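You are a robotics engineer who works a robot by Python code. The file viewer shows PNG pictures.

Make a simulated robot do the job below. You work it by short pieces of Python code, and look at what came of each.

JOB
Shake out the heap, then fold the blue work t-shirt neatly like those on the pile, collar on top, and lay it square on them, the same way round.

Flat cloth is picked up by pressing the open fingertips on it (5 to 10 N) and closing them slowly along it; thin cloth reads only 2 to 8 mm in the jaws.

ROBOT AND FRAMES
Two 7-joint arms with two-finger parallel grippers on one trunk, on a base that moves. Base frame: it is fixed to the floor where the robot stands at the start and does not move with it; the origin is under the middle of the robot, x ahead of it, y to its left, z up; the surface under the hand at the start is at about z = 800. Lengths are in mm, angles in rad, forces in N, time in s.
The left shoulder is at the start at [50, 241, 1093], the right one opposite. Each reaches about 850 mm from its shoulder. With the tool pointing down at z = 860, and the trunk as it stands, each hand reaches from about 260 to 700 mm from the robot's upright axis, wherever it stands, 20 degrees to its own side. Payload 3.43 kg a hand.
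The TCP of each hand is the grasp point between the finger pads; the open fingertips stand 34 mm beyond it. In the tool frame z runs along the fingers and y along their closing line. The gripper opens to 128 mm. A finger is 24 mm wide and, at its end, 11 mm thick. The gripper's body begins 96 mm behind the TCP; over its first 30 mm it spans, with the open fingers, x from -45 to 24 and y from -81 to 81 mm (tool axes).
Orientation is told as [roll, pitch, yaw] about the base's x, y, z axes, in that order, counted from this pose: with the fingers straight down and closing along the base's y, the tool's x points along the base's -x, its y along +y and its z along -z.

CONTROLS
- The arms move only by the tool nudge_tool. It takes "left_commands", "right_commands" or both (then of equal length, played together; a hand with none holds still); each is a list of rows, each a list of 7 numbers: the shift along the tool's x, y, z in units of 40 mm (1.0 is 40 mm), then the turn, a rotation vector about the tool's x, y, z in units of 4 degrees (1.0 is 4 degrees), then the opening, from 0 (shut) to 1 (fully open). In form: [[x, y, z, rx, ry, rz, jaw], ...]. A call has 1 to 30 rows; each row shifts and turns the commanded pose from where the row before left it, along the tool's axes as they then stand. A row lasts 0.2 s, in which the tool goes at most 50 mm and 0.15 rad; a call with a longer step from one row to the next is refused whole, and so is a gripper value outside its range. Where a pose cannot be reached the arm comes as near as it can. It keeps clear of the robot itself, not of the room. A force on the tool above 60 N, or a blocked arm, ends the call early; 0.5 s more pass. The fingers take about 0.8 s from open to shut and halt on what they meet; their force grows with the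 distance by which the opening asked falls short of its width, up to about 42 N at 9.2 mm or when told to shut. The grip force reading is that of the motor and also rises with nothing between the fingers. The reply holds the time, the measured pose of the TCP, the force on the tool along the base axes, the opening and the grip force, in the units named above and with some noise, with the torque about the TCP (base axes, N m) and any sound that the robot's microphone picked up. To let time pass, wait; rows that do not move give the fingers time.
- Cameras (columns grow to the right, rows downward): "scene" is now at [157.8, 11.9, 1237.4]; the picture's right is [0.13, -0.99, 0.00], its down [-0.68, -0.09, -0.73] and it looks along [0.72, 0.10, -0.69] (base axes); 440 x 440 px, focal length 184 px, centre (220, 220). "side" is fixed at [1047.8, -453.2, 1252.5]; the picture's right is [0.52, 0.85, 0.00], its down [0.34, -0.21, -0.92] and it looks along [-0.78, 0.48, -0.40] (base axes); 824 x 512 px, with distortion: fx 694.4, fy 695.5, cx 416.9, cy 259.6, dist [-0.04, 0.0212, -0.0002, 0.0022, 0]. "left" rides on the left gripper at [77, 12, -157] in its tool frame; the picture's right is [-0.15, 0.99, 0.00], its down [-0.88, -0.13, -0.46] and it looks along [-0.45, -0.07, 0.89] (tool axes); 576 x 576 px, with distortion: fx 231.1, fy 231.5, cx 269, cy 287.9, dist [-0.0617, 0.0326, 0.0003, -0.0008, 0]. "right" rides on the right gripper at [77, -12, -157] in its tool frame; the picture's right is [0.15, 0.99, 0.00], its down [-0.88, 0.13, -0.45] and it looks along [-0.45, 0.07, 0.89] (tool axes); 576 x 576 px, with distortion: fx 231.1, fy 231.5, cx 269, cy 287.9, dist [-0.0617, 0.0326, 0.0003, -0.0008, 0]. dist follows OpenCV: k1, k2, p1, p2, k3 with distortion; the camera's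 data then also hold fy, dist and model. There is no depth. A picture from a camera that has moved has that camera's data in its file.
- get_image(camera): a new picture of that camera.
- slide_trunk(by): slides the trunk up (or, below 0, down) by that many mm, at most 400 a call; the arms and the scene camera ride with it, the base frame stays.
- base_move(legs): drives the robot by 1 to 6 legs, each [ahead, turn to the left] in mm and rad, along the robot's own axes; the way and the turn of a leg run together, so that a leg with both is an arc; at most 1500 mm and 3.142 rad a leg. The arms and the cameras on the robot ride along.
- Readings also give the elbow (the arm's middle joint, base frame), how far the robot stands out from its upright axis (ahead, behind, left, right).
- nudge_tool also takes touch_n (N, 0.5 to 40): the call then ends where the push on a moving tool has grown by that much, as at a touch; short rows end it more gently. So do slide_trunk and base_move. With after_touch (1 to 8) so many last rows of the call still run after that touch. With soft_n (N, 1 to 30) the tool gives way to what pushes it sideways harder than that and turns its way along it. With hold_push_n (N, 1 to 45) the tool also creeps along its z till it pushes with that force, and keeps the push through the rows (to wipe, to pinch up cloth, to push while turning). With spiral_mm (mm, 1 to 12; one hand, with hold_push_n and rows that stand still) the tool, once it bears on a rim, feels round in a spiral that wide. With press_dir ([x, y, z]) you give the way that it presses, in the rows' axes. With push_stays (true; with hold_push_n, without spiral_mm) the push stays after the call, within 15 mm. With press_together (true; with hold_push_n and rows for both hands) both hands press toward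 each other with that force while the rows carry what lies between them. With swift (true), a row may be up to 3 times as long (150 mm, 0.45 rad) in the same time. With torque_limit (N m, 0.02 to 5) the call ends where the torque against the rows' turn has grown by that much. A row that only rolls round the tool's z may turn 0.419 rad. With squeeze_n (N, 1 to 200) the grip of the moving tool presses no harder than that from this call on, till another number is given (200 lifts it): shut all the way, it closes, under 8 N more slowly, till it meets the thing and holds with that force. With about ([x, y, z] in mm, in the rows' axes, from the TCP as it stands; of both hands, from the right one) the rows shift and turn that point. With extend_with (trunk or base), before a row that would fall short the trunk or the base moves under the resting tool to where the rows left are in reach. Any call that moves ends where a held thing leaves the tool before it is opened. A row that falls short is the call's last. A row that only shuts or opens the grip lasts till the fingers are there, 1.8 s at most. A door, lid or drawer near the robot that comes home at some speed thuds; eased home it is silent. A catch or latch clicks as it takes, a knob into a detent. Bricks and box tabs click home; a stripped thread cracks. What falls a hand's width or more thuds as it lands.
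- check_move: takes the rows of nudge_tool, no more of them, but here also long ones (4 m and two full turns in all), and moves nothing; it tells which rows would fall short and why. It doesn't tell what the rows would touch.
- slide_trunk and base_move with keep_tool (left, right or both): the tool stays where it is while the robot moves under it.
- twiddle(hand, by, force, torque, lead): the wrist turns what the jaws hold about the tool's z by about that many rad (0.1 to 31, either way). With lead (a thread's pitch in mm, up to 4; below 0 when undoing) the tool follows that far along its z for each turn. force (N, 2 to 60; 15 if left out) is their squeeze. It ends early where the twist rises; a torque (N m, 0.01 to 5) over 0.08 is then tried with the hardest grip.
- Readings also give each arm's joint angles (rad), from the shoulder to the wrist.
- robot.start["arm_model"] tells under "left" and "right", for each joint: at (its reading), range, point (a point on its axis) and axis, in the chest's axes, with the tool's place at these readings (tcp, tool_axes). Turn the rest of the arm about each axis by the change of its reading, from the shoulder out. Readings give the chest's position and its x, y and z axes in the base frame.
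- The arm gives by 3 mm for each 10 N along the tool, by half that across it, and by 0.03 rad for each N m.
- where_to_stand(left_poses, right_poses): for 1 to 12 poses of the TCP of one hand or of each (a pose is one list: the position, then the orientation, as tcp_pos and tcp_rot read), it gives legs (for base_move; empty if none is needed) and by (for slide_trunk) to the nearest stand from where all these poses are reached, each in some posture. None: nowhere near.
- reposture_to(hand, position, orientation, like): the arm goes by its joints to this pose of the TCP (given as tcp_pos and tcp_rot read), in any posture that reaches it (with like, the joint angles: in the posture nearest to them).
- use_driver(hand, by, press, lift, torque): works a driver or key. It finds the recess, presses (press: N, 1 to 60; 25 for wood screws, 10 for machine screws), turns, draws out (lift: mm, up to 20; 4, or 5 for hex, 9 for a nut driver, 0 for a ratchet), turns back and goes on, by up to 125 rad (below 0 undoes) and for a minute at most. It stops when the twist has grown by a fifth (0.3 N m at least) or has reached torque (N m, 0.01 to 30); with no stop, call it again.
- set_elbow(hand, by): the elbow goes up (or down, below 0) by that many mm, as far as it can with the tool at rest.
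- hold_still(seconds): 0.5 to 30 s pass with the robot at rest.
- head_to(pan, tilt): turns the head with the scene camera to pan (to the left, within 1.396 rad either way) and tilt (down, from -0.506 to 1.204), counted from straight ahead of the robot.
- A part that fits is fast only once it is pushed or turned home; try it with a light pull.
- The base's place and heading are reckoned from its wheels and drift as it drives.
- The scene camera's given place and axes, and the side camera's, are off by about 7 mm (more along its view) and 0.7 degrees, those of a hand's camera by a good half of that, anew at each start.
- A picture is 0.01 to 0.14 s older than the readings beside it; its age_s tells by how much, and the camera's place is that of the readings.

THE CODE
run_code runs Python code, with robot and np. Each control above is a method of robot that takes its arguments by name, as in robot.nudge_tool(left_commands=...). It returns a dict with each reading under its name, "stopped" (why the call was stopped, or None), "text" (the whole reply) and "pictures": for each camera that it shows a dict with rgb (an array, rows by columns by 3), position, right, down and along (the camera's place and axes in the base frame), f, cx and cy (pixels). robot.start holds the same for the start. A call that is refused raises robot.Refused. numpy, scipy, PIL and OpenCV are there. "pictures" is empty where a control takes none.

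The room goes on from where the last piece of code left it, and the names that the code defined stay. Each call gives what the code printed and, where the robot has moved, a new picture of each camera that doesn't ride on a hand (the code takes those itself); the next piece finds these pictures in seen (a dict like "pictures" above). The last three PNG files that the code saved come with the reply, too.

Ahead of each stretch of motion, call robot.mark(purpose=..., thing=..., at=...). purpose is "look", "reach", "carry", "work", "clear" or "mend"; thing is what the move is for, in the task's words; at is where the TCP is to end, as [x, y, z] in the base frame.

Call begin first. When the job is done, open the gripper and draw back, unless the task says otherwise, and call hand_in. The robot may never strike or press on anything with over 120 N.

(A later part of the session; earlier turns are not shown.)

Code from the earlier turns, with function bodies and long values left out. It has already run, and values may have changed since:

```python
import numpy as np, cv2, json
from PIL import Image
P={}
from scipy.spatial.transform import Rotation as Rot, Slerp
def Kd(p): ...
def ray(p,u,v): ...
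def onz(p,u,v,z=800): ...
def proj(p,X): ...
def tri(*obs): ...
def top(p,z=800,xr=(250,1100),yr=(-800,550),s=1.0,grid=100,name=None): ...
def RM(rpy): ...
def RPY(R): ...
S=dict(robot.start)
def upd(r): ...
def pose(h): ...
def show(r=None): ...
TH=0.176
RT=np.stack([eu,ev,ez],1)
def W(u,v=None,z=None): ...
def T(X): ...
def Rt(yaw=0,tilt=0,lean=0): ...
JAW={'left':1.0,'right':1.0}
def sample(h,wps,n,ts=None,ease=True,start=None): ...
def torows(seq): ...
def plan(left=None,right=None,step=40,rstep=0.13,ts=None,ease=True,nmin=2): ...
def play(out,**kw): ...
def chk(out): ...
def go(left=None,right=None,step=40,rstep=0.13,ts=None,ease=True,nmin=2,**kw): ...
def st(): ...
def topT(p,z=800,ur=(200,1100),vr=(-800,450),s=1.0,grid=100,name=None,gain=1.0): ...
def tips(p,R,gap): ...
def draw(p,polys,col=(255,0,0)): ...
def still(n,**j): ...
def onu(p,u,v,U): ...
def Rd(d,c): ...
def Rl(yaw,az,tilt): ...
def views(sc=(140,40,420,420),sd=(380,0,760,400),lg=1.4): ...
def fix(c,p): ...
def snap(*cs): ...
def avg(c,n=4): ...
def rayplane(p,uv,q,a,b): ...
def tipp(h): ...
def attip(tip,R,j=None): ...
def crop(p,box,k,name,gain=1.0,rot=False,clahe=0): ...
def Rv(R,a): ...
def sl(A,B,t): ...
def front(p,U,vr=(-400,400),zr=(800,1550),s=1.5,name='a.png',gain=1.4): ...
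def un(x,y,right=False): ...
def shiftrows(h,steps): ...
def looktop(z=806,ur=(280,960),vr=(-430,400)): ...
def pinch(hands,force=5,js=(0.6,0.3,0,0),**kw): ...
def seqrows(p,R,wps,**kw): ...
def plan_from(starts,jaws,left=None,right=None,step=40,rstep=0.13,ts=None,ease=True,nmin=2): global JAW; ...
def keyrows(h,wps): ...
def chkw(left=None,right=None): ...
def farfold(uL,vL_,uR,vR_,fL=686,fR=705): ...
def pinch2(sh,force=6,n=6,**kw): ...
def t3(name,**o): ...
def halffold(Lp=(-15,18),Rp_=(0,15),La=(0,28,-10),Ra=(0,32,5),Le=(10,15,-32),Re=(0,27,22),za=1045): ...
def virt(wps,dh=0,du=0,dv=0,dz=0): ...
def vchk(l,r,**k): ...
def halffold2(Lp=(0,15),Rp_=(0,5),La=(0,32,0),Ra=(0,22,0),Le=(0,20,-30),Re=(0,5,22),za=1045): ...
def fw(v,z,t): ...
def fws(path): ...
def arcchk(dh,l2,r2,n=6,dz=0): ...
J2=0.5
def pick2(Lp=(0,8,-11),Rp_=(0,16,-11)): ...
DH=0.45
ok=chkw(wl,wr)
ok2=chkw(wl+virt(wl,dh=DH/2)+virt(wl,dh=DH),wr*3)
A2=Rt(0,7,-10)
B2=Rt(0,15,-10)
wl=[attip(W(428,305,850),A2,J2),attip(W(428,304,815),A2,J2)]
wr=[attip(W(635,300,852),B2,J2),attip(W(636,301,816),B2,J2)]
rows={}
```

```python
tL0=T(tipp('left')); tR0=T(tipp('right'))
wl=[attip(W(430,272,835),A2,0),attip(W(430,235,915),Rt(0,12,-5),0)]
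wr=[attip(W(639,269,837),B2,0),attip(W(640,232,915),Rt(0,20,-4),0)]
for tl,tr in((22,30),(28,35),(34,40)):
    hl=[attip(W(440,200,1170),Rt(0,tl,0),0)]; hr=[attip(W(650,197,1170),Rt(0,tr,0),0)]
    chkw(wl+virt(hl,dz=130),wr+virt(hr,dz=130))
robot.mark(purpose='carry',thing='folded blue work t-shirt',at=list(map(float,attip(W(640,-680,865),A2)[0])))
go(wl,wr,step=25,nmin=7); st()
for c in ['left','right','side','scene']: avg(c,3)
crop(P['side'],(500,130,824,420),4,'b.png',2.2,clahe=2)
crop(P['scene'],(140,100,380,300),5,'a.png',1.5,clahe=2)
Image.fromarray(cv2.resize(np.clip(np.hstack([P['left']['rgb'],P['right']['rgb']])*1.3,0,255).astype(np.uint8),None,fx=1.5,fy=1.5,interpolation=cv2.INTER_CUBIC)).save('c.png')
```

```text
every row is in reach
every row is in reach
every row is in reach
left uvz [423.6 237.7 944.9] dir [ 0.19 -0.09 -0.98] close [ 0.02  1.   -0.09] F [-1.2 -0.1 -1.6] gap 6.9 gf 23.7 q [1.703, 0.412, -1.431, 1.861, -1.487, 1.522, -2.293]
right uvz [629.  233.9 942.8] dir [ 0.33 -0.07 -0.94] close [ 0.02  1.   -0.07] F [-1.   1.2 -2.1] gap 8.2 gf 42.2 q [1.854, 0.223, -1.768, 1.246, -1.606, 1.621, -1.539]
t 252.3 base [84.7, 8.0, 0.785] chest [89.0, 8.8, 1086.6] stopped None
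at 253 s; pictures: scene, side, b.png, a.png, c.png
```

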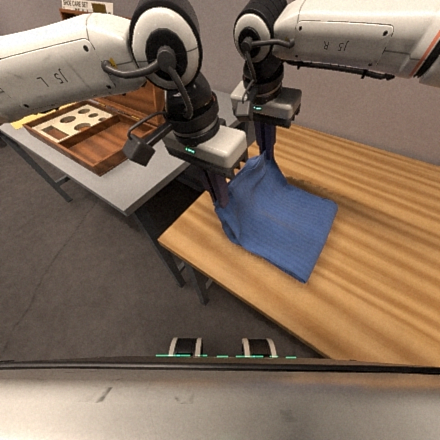

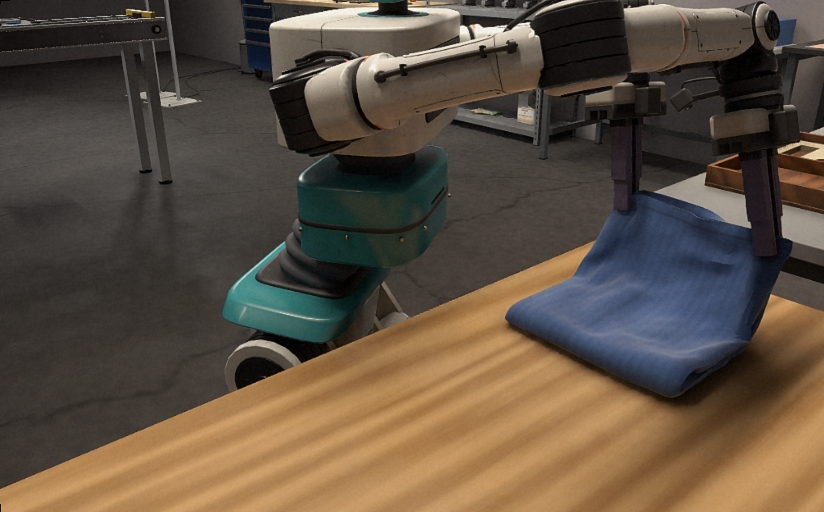

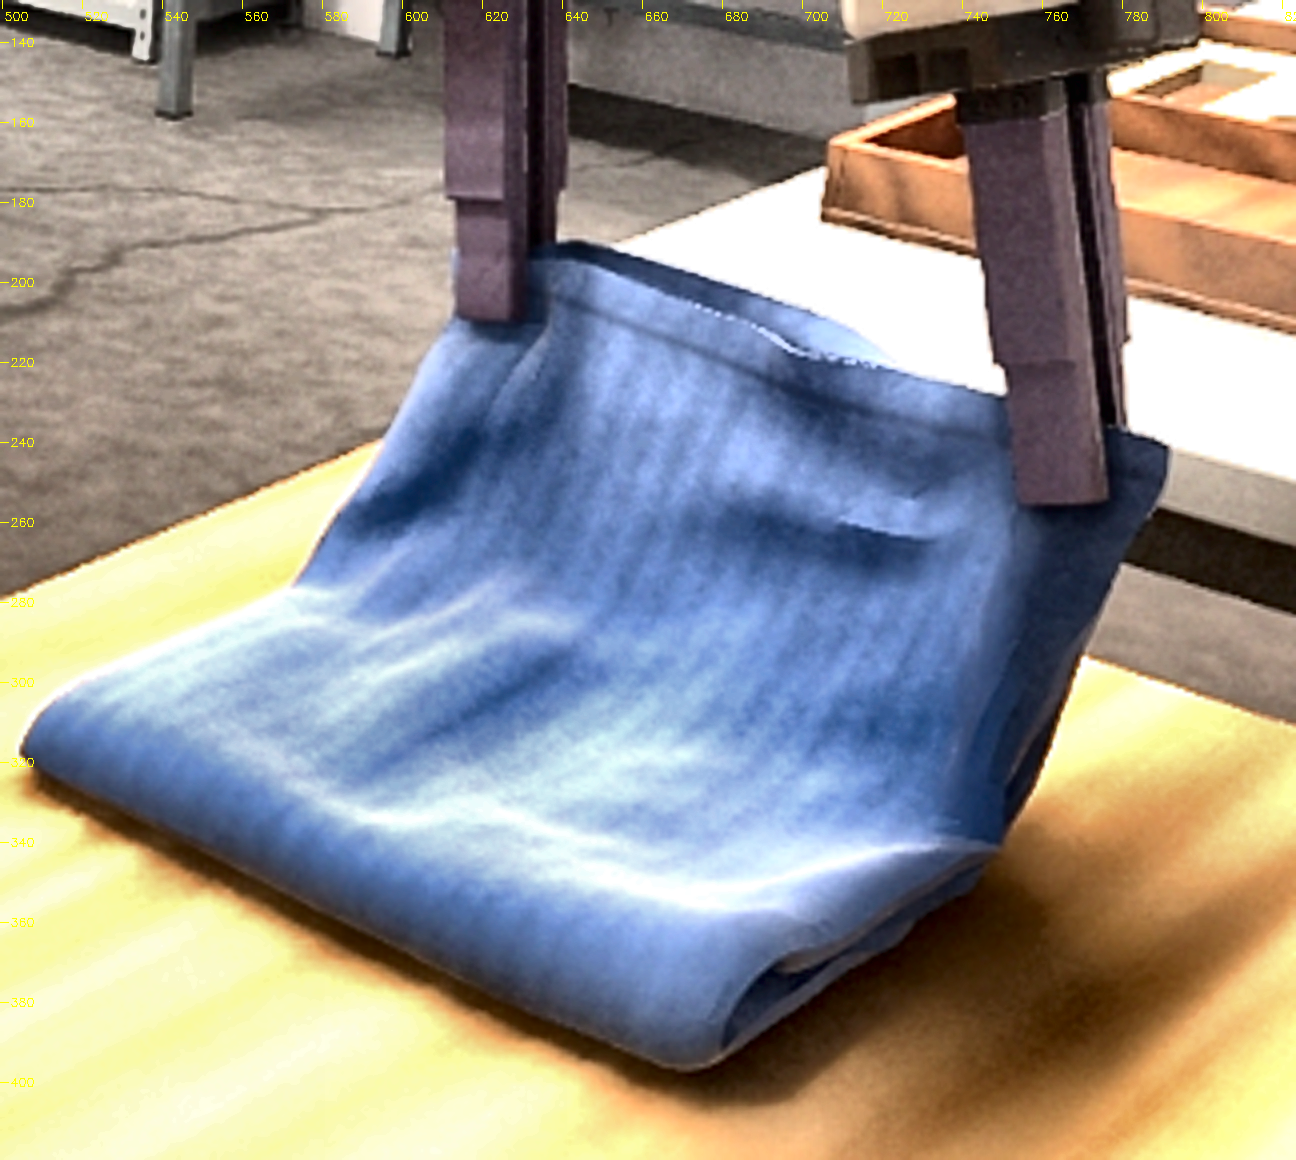

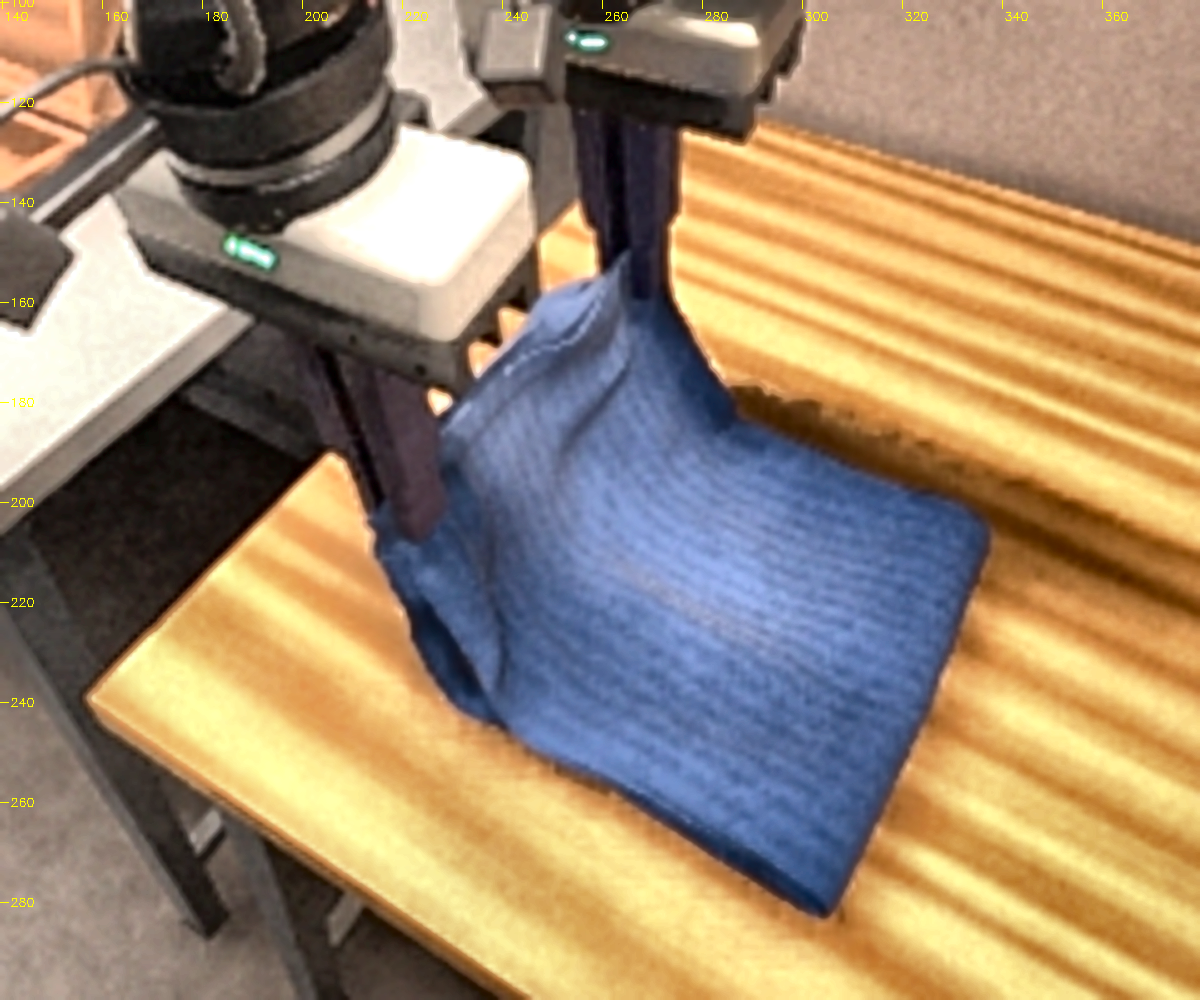

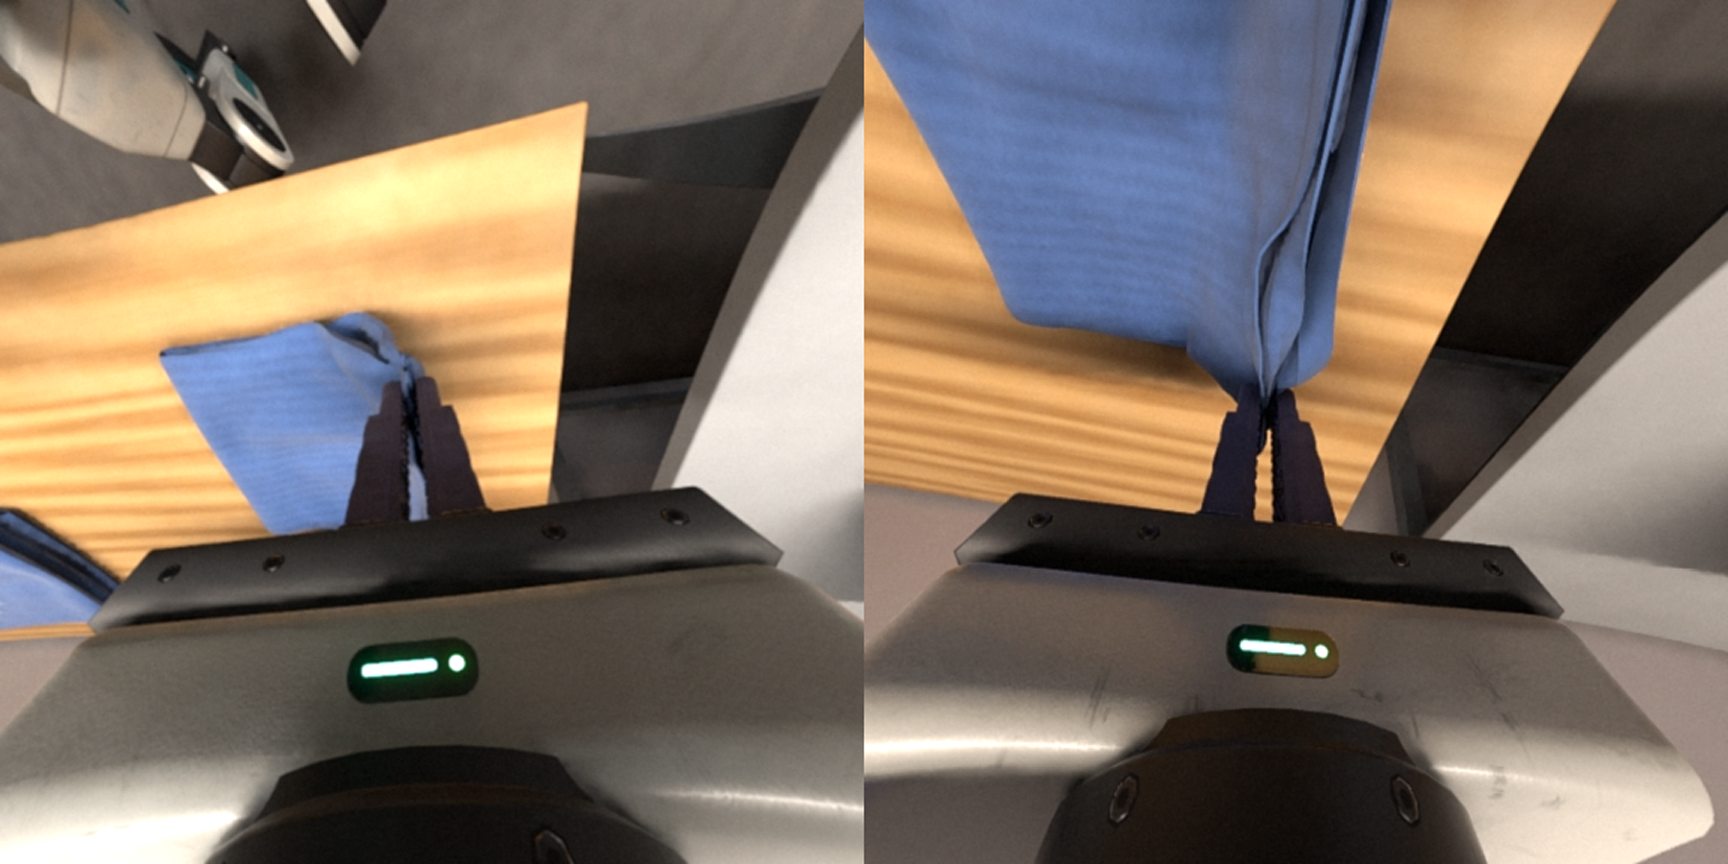

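```python
def laywps(tl=(25,18),tr=(42,30),ll=(0,0),lr=(15,15),yl=0,yr=0):
    l=[];r=[]
    for v,z,t in[(-380,1175,0),(-390,1120,0.1),(-520,1000,0.5),(-665,862,1),(-740,855,1)]:
        f=lambda a:a[0]+(a[1]-a[0])*t
        l.append(attip(W(636,v,z),Rt(yl,f(tl),f(ll)),0)); r.append(attip(W(845,v,z),Rt(yr,f(tr),f(lr)),0))
    return l,r
x,y,h=S['robot x, y, heading']; c=T([x,y,0]); hT=h-TH; print(c,hT)
import io,contextlib,re
def q(l,r,**k):
    with contextlib.redirect_stdout(io.StringIO()) as f:
        ok=chkw(virt(l,**k),virt(r,**k))
    t=f.getvalue()
    return 'OK' if ok else ' | '.join(re.findall(r'(left|right) hand would fall short: (row [\d, ]+) \(row \d+: ([^;]+); short by ([\d.]+)',t) and [' '.join(m) for m in re.findall(r'(left|right) hand would fall short: (row [\d, ]+) \(row \d+: ([^;]+); short by ([\d.]+)',t)])
l,r=laywps()
for v0 in(-550,-650,-750):
    for hd in(0.3,0.45,0.6):
        print(v0,hd,q(l,r,dh=hd-hT,du=105-c[0],dv=v0-c[1],dz=130))
```

```text
[84.7922914 -6.9539427  0.       ] 0.609
-550 0.3 left row 4, 5 the arm would meet the robot's body 103.0
-550 0.45 left row 4, 5 the arm would meet the robot's body 186.0
-550 0.6 left row 3, 4, 5 the arm would meet the robot's body 83.0
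-650 0.3 left row 5 the arm would meet the robot's body 61.0 | right row 1, 2 the arm would meet the robot's body 37.0
-650 0.45 left row 4, 5 the arm would meet the robot's body 61.0
-650 0.6 left row 4, 5 the arm would meet the robot's body 150.0
-750 0.3 right row 1, 2, 3 the arm would meet the robot's body 168.0
-750 0.45 left row 5 the arm would meet the robot's body 29.0 | right row 1, 2, 3 the arm would meet the robot's body 98.0
-750 0.6 left row 4, 5 the arm would meet the robot's body 36.0 | right row 1, 2 the arm is stretched 30.0
at 253 s; pictures: scene, side
```

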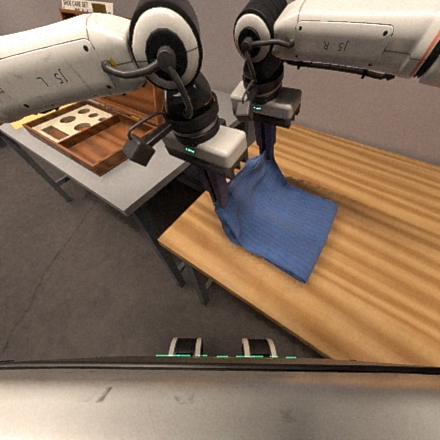

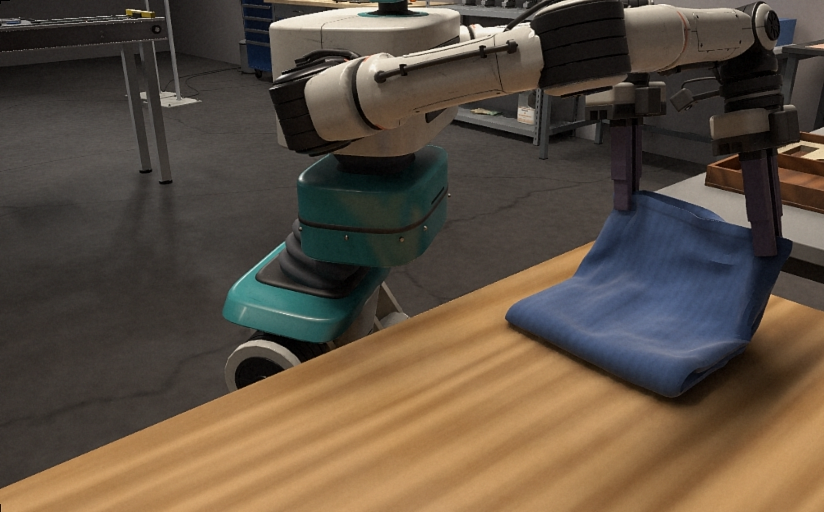

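```python
for kw in [dict(tl=(25,28),ll=(0,-10),tr=(45,34),lr=(20,15)),dict(tl=(25,22),ll=(0,-20),tr=(45,34),lr=(25,15))]:
    l,r=laywps(**kw); print(kw)
    for u0 in (105,125):
      for v0,hd in((-620,0.3),(-660,0.35),(-700,0.42),(-740,0.5)):
        print(u0,v0,hd,q(l,r,dh=hd-hT,du=u0-c[0],dv=v0-c[1],dz=130))
```

```text
{'tl': (25, 28), 'll': (0, -10), 'tr': (45, 34), 'lr': (20, 15)}
105 -620 0.3 left row 5 the arm would meet the robot's body 25.0
105 -660 0.35 left row 5 the arm would meet the robot's body 5.0
105 -700 0.42 OK
105 -740 0.5 right row 1 the arm is stretched 18.0
125 -620 0.3 left row 5 the arm would meet the robot's body 16.0
125 -660 0.35 OK
125 -700 0.42 OK
125 -740 0.5 OK
{'tl': (25, 22), 'll': (0, -20), 'tr': (45, 34), 'lr': (25, 15)}
105 -620 0.3 OK
105 -660 0.35 OK
105 -700 0.42 OK
105 -740 0.5 OK
125 -620 0.3 OK
125 -660 0.35 OK
125 -700 0.42 OK
125 -740 0.5 OK
at 253 s; pictures: scene, side
```

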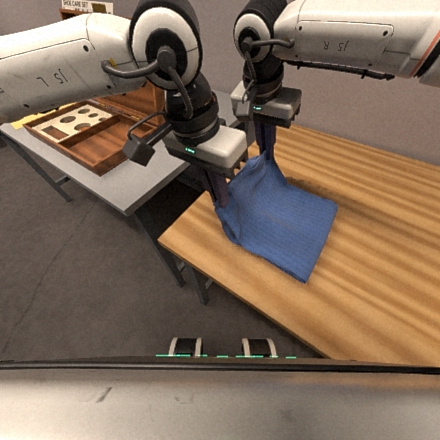

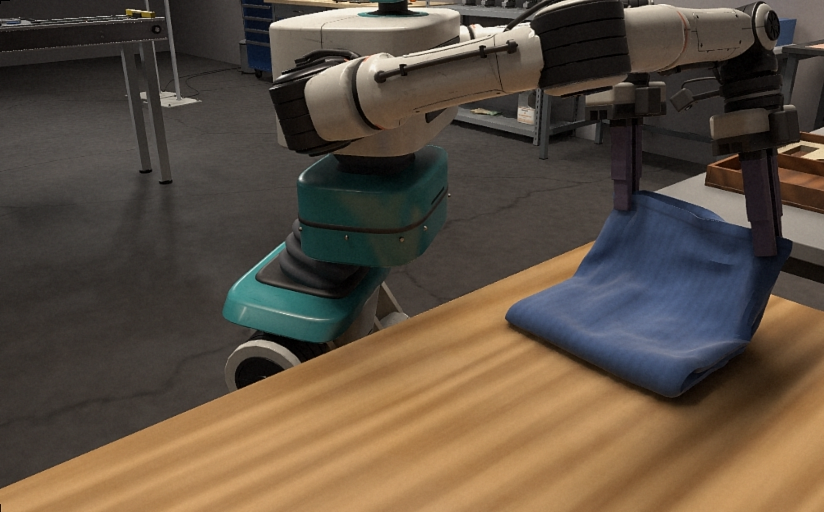

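```python
wl=[attip(W(432,175,985),Rt(0,17,0),0),attip(W(436,130,1045),Rt(0,22,0),0)]
wr=[attip(W(642,172,985),Rt(0,25,0),0),attip(W(646,127,1045),Rt(0,30,3),0)]
if chkw(wl,wr):
    go(wl,wr,step=28,nmin=7)
    r=upd(robot.slide_trunk(by=130)); st()
    print(T(tipp('left')),T(tipp('right')),S['stands out'])
    for c_ in ['left','right','side','scene']: avg(c_,3)
    crop(P['side'],(500,0,824,380),3,'b.png',2.2,clahe=2)
    Image.fromarray(cv2.resize(np.clip(np.hstack([P['left']['rgb'],P['right']['rgb']])*1.3,0,255).astype(np.uint8),None,fx=1.5,fy=1.5,interpolation=cv2.INTER_CUBIC)).save('c.png')
```

```text
every row is in reach
left uvz [ 423.6  128.8 1204.9] dir [ 0.37  0.01 -0.93] close [-0.    1.    0.01] F [-0.6 -1.4  0. ] gap 6.9 gf 23.3 q [2.016, 0.119, -1.285, 1.799, -1.412, 1.625, -1.991]
right uvz [ 627.9  125.4 1203.1] dir [ 0.51  0.05 -0.86] close [-0.02  1.    0.04] F [-0.2  1.6 -0.7] gap 8.2 gf 41.0 q [2.143, 0.609, -1.684, 1.747, -1.611, 1.723, -1.482]
t 257.3 base [84.7, 8.0, 0.785] chest [89.2, 8.9, 1215.8] stopped None
[ 436.33606746  129.08431106 1173.37687237] [ 645.05420752  127.13692028 1173.82139173] [550.0, 280.0, 320.0, 460.0]
at 258 s; pictures: scene, side, b.png, c.png
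```

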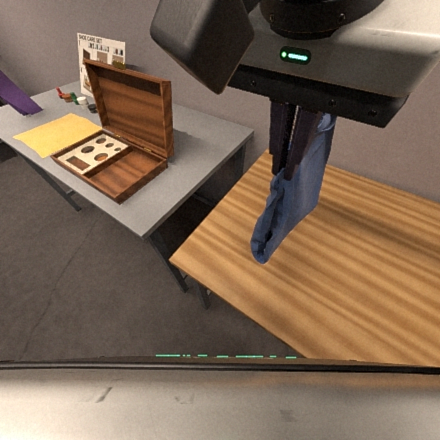

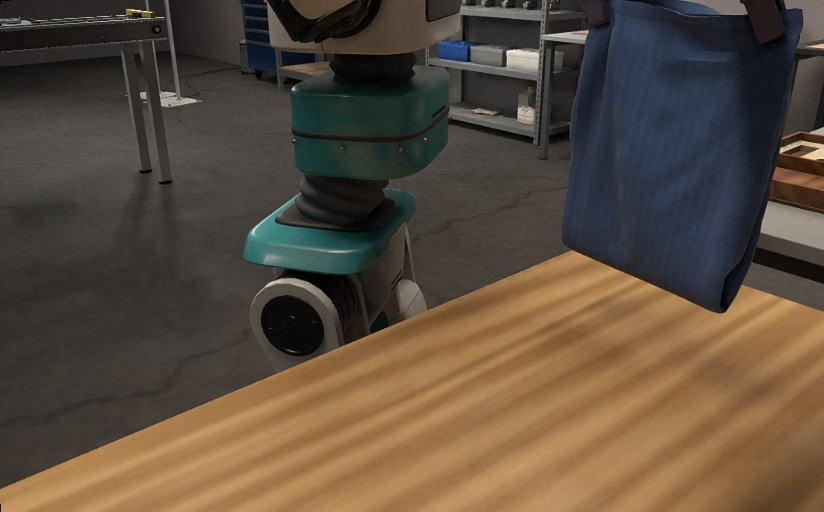

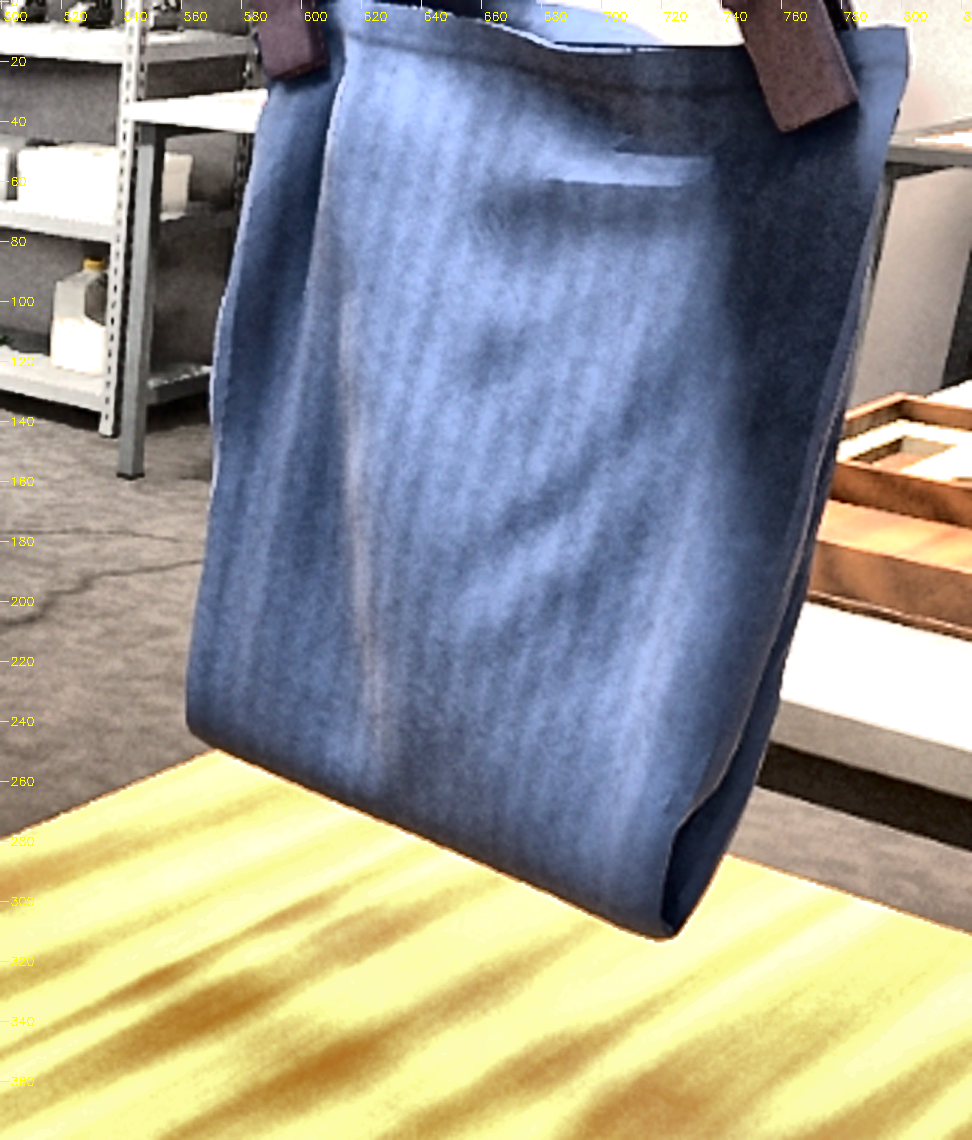

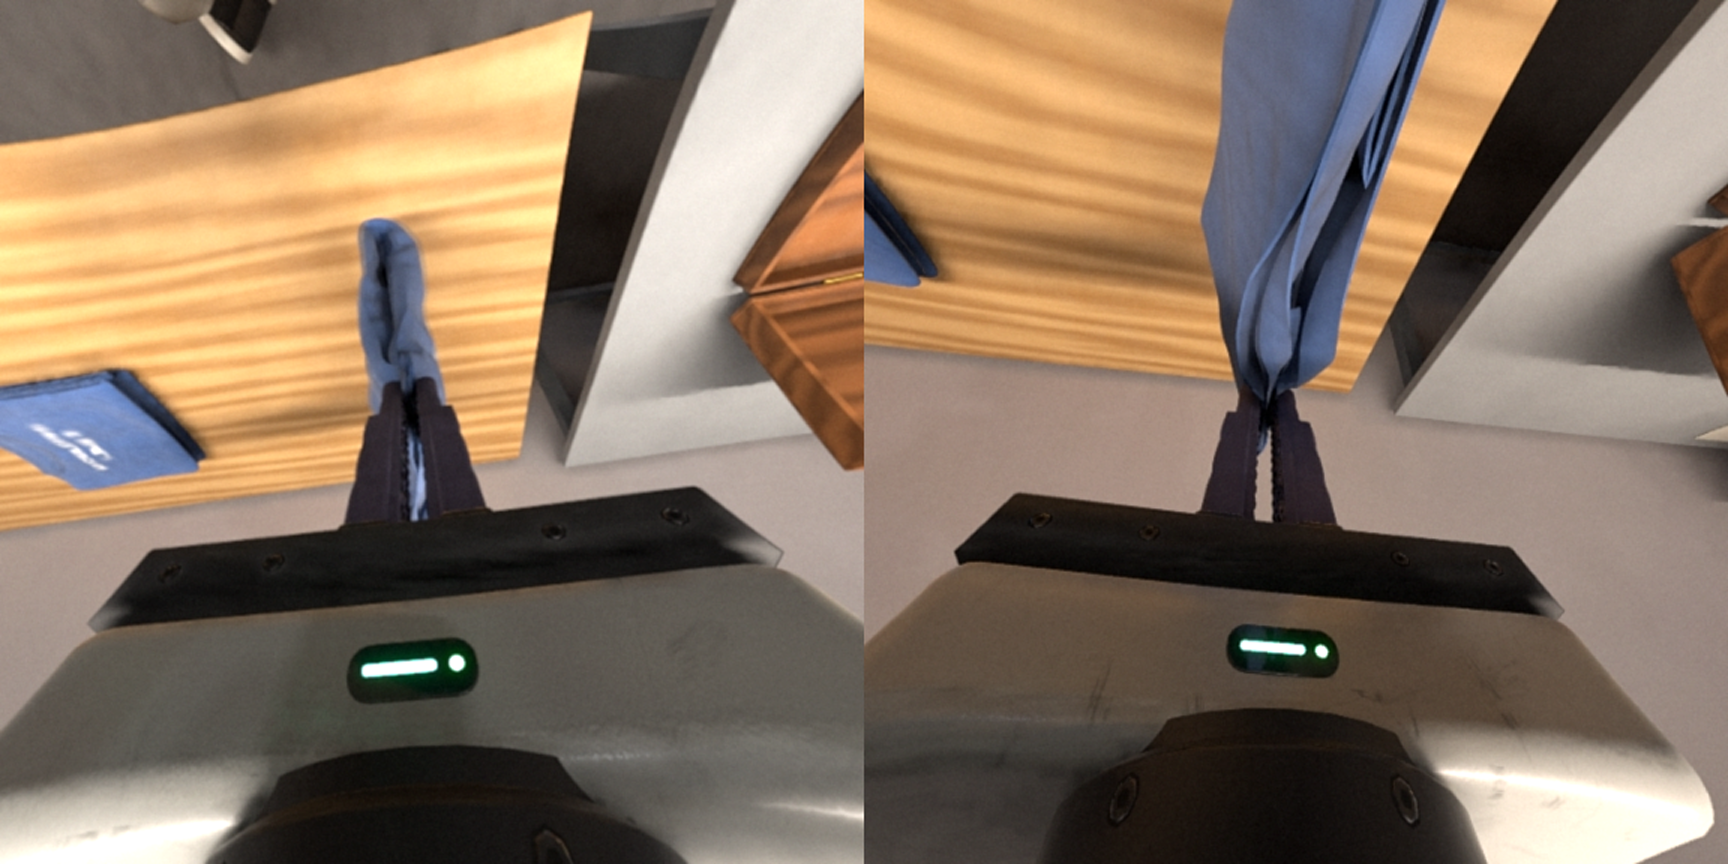

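```python
for uv in [(165,183),(145,173)]: print(T(onz(P['side'],*uv,0)).round())
def onv(p,u,v,V):
    r=RT.T@ray(p,u,v);o=T(p['position']); return o+r*(V-o[1])/r[1]
print(onv(P['side'],565,245,110).round(),onv(P['side'],722,312,110).round())
robot.mark(purpose='carry',thing='folded blue work t-shirt to the pile',at=list(map(float,attip(W(636,-380,1170),Rt(0,25,0))[0])))
r=upd(robot.base_move(legs=[[-176,0.975],[-710,0]])); print(r['text'][-400:]); st()
for c_ in ['left','right','side','scene']: avg(c_,3)
topT(P['scene'],z=801.5,ur=(100,1100),vr=(-950,450),s=1.0,grid=100,name='a.png',gain=1.3)
x,y,h=S['robot x, y, heading']; print(T([x,y,0]),h-TH)
```

```text
[-3020.   827.     0.]
[-3305.   815.     0.]
[415. 110. 879.] [647. 110. 866.]
9
right_joint angles: [2.143, 0.611, -1.682, 1.745, -1.609, 1.723, -1.485]
right_elbow: [523.0, -497.0, 1358.0]
trunk travel left (down, up): [-387.0, 14.0]
robot x, y, heading: [187.7, -848.2, 1.781]
stands out: [550.0, 280.0, 320.0, 460.0]
chest position: [186.7, -849.1, 1215.9]
chest axes: [[-0.2092, 0.9779, -0.0008], [-0.9779, -0.2092, 0.0], [-0.0001, 0.0008, 1.0]]
head pan, tilt: [0.0, 0.951]
left uvz [ 101.3 -514.2 1205.2] dir [ 0.2   0.32 -0.93] close [-0.84  0.54  0.01] F [ 0.2 -0.3  1.5] gap 6.6 gf 22.8 q [2.018, 0.119, -1.285, 1.799, -1.412, 1.627, -1.995]
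right uvz [ 215.  -344.  1203.3] dir [ 0.23  0.45 -0.86] close [-0.85  0.52  0.04] F [-1.3  0.8 -1.1] gap 7.9 gf 40.9 q [2.143, 0.611, -1.682, 1.745, -1.609, 1.723, -1.485]
t 265.0 base [187.7, -848.2, 1.781] chest [186.7, -849.1, 1215.9] stopped None
[  36.28670547 -867.96186841    0.        ] 1.605
at 267 s; pictures: scene, side, a.png
```

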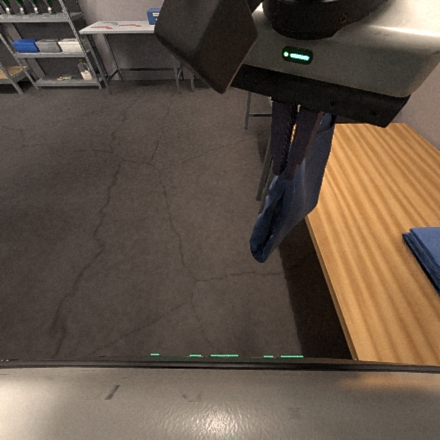

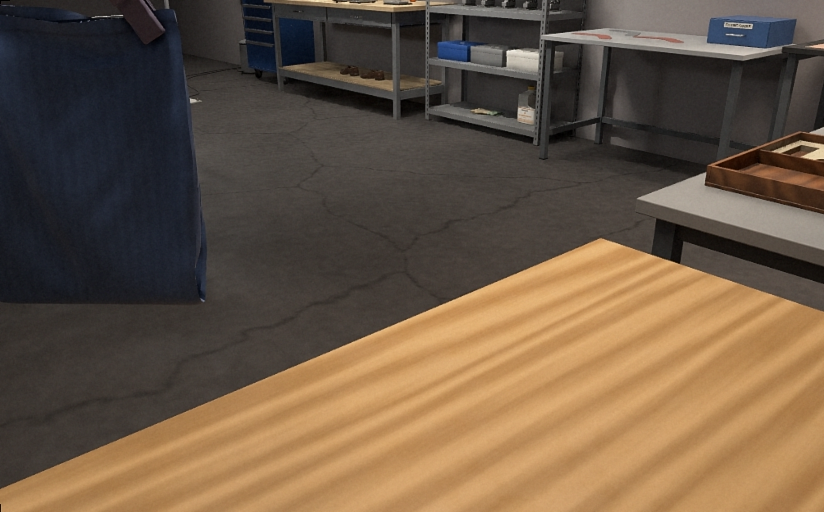

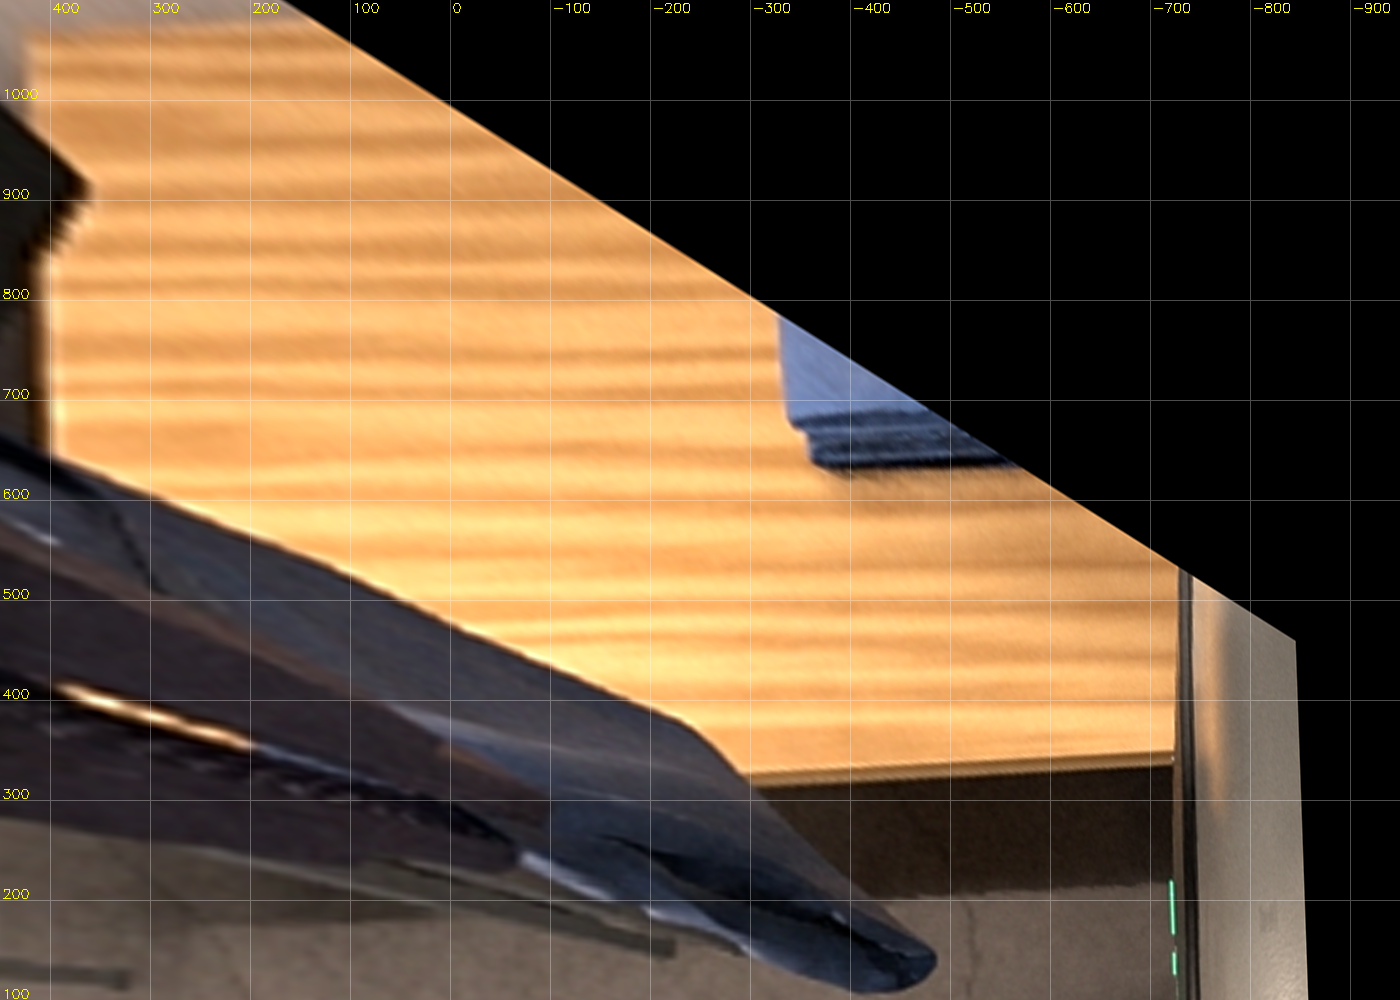

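```python
r=upd(robot.base_move(legs=[[228,-1.18]])); print(r['stopped']); 
for c_ in ['left','right','side','scene']: avg(c_,4)
TH0=TH; TH=TH0+0.035; RT=Rot.from_euler('z',TH).as_matrix(); eu=RT[:,0]; ev=RT[:,1]
st()
topT(P['scene'],z=801.5,ur=(200,1100),vr=(-1100,0),s=1.2,grid=100,name='a.png',gain=1.3)
topT(P['left'],z=840,ur=(400,1000),vr=(-900,-200),s=1.6,grid=50,name='b.png',gain=1.3)
topT(P['right'],z=840,ur=(400,1000),vr=(-900,-200),s=1.6,grid=50,name='c.png',gain=1.3)
x,y,h=S['robot x, y, heading']; print(T([x,y,0]),h-TH)
```

```text
None
left uvz [ 482.8 -645.4 1204.9] dir [ 0.36 -0.08 -0.93] close [0.25 0.97 0.01] F [-0.6 -1.5 -0.4] gap 6.6 gf 22.3 q [2.018, 0.115, -1.286, 1.796, -1.412, 1.628, -1.99]
right uvz [ 679.3 -700.4 1203.3] dir [ 0.5  -0.08 -0.86] close [0.23 0.97 0.04] F [ 1.1 -0.  -1.2] gap 7.6 gf 39.7 q [2.142, 0.609, -1.682, 1.747, -1.609, 1.724, -1.482]
t 270.2 base [267.5, -651.4, 0.562] chest [267.1, -650.3, 1215.9] stopped None
[ 125.13957577 -692.9778471     0.        ] 0.3510000000000001
at 271 s; pictures: scene, side, a.png, b.png, c.png
```

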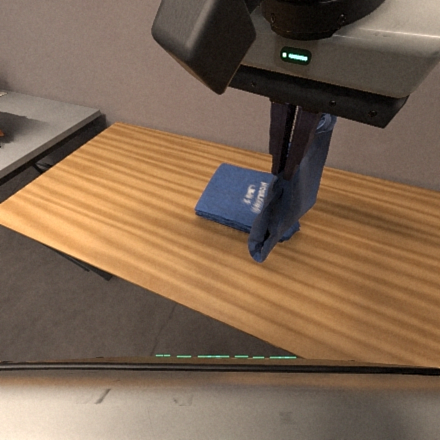

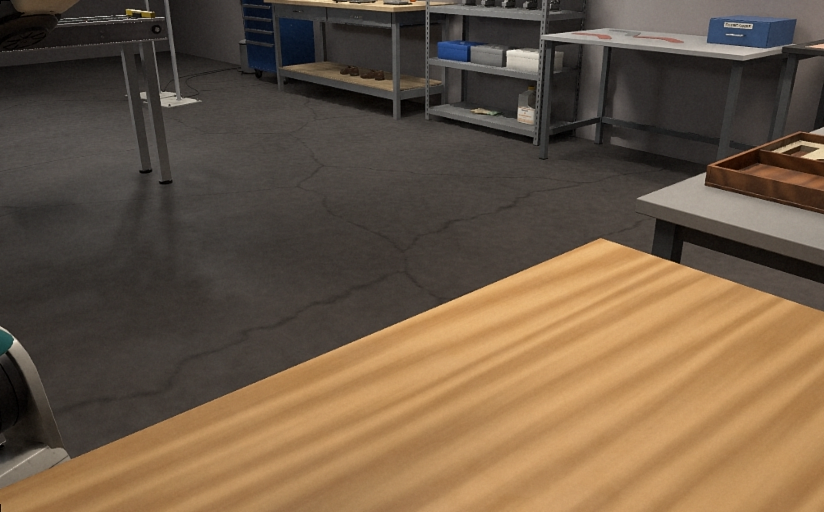

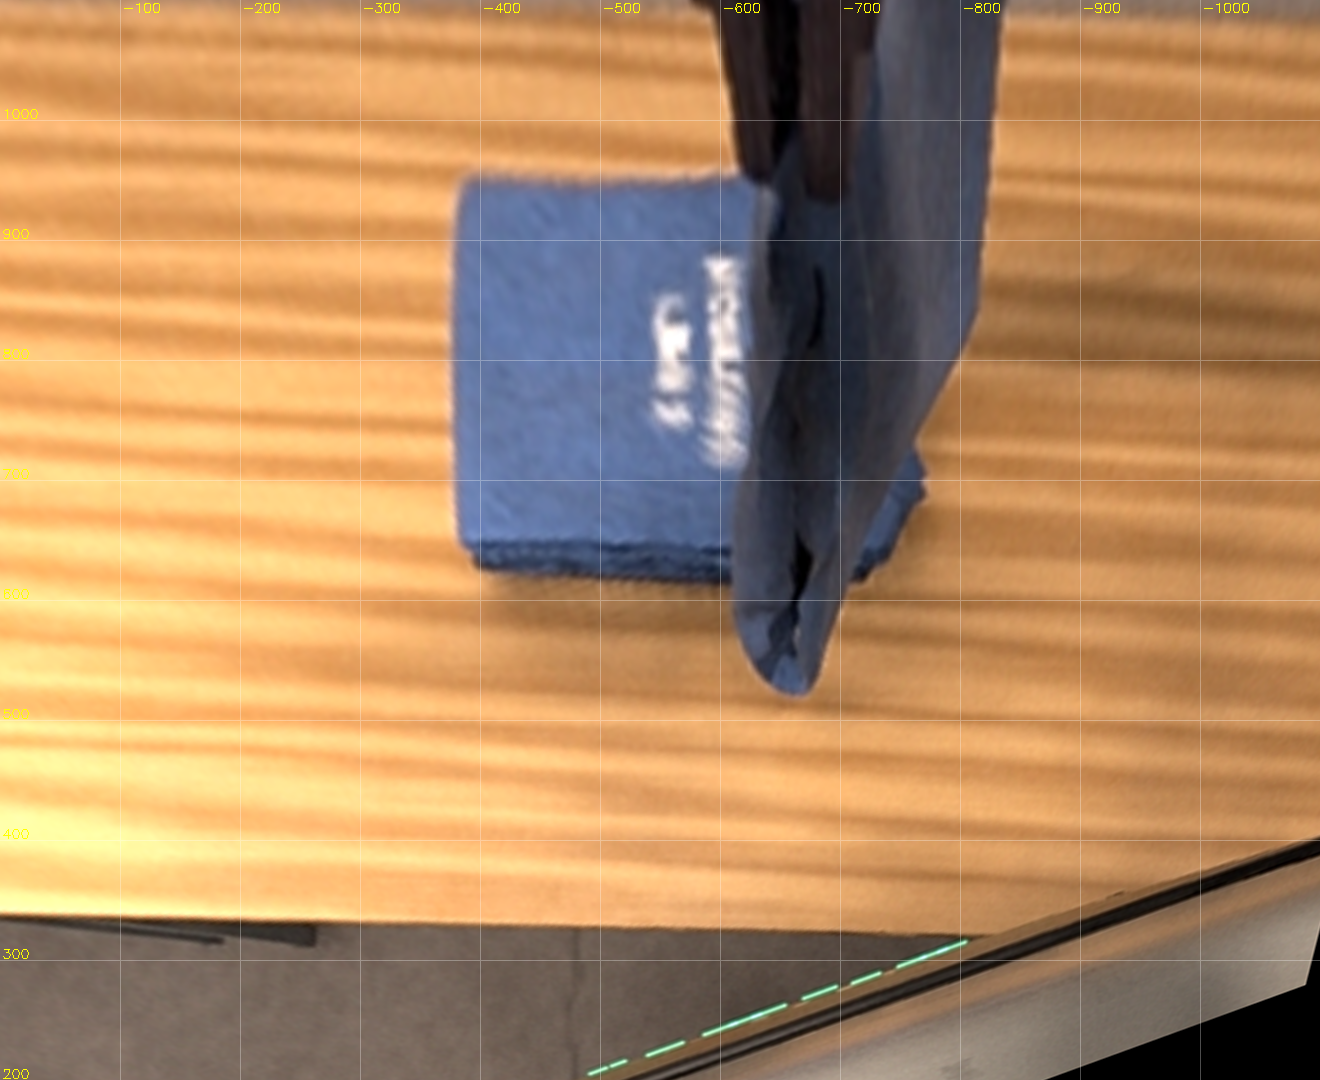

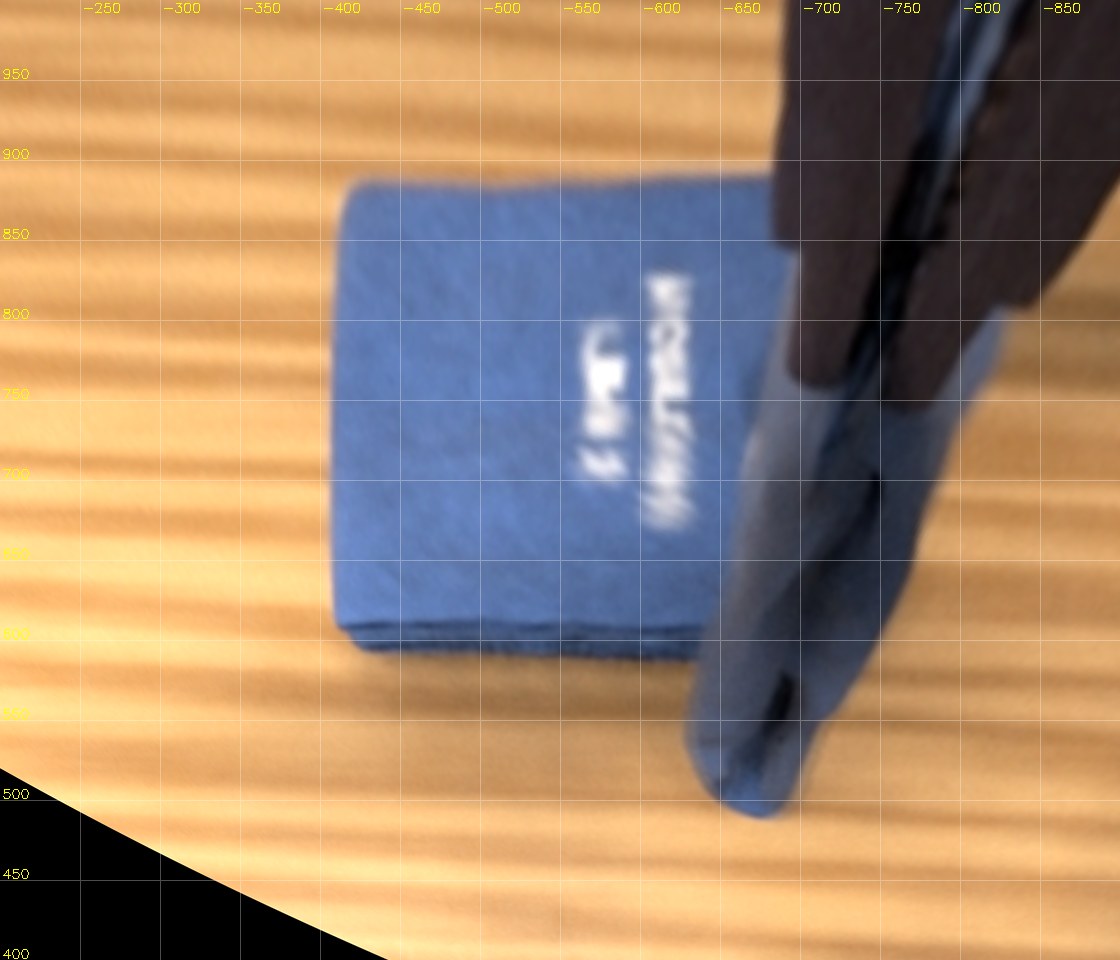

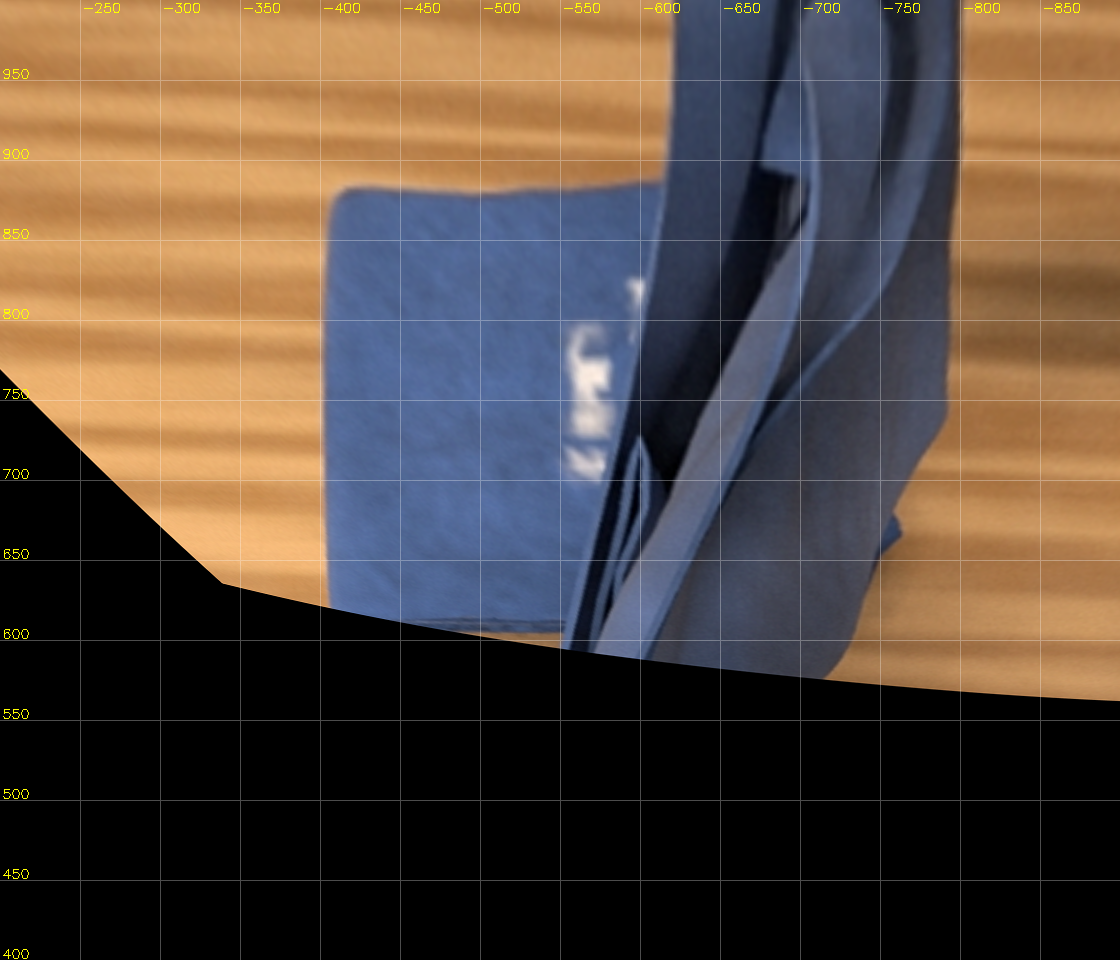

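```python
UL,UR=644,853
def lay2(path,tl=(25,24),tr=(43,33),ll=(0,-8),lr=(18,15)):
    l=[];r=[]
    for v,z,t in path:
        f=lambda a:a[0]+(a[1]-a[0])*t
        l.append(attip(W(UL,v,z),Rt(0,f(tl),f(ll)),0)); r.append(attip(W(UR,v,z),Rt(0,f(tr),f(lr)),0))
    return l,r
l,r_=lay2([(-400,1168,0),(-405,1125,0.1),(-540,1005,0.5),(-685,868,1),(-760,860,1)])
ok=chkw(l,r_)
o=plan(l[:1],r_[:1],step=26,nmin=14); rr=chk(o)
if 'every row' in rr['text']:
    robot.mark(purpose='carry',thing='folded blue work t-shirt onto the pile',at=list(map(float,l[3][0])))
    play(o); st()
    for c_ in ['left','right','side','scene']: avg(c_,4)
    topT(P['scene'],z=840,ur=(400,1000),vr=(-900,-200),s=1.6,grid=50,name='a.png',gain=1.3)
    topT(P['left'],z=840,ur=(400,1000),vr=(-900,-200),s=1.6,grid=50,name='b.png',gain=1.3)
    topT(P['right'],z=840,ur=(400,1000),vr=(-900,-200),s=1.6,grid=50,name='c.png',gain=1.3)
```

```text
left hand would fall short: row 5 (row 5: the arm would meet the robot's body; short by 6.0 mm and 0.0 rad; the last pose is in reach with the trunk moved by -50.0 mm; with extend_with the robot looks for a place from which the rows are in reach)
16 rows: every row is in reach
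left uvz [ 629.7 -399.4 1198.2] dir [ 0.42 -0.   -0.91] close [-0.  1. -0.] F [-0.4 -2.7 -0.6] gap 6.6 gf 22.7 q [1.868, 0.476, -1.374, 1.44, -1.606, 1.581, -2.506]
right uvz [ 830.2 -411.3 1192.2] dir [ 0.65  0.31 -0.7 ] close [-0.21  0.95  0.23] F [ 0.4  0.2 -0.6] gap 7.6 gf 40.5 q [1.831, -0.283, -1.607, 0.271, -1.777, 1.068, -2.286]
t 275.4 base [267.6, -651.3, 0.562] chest [266.7, -649.8, 1215.9] stopped None
at 277 s; pictures: scene, side, a.png, b.png, c.png
```

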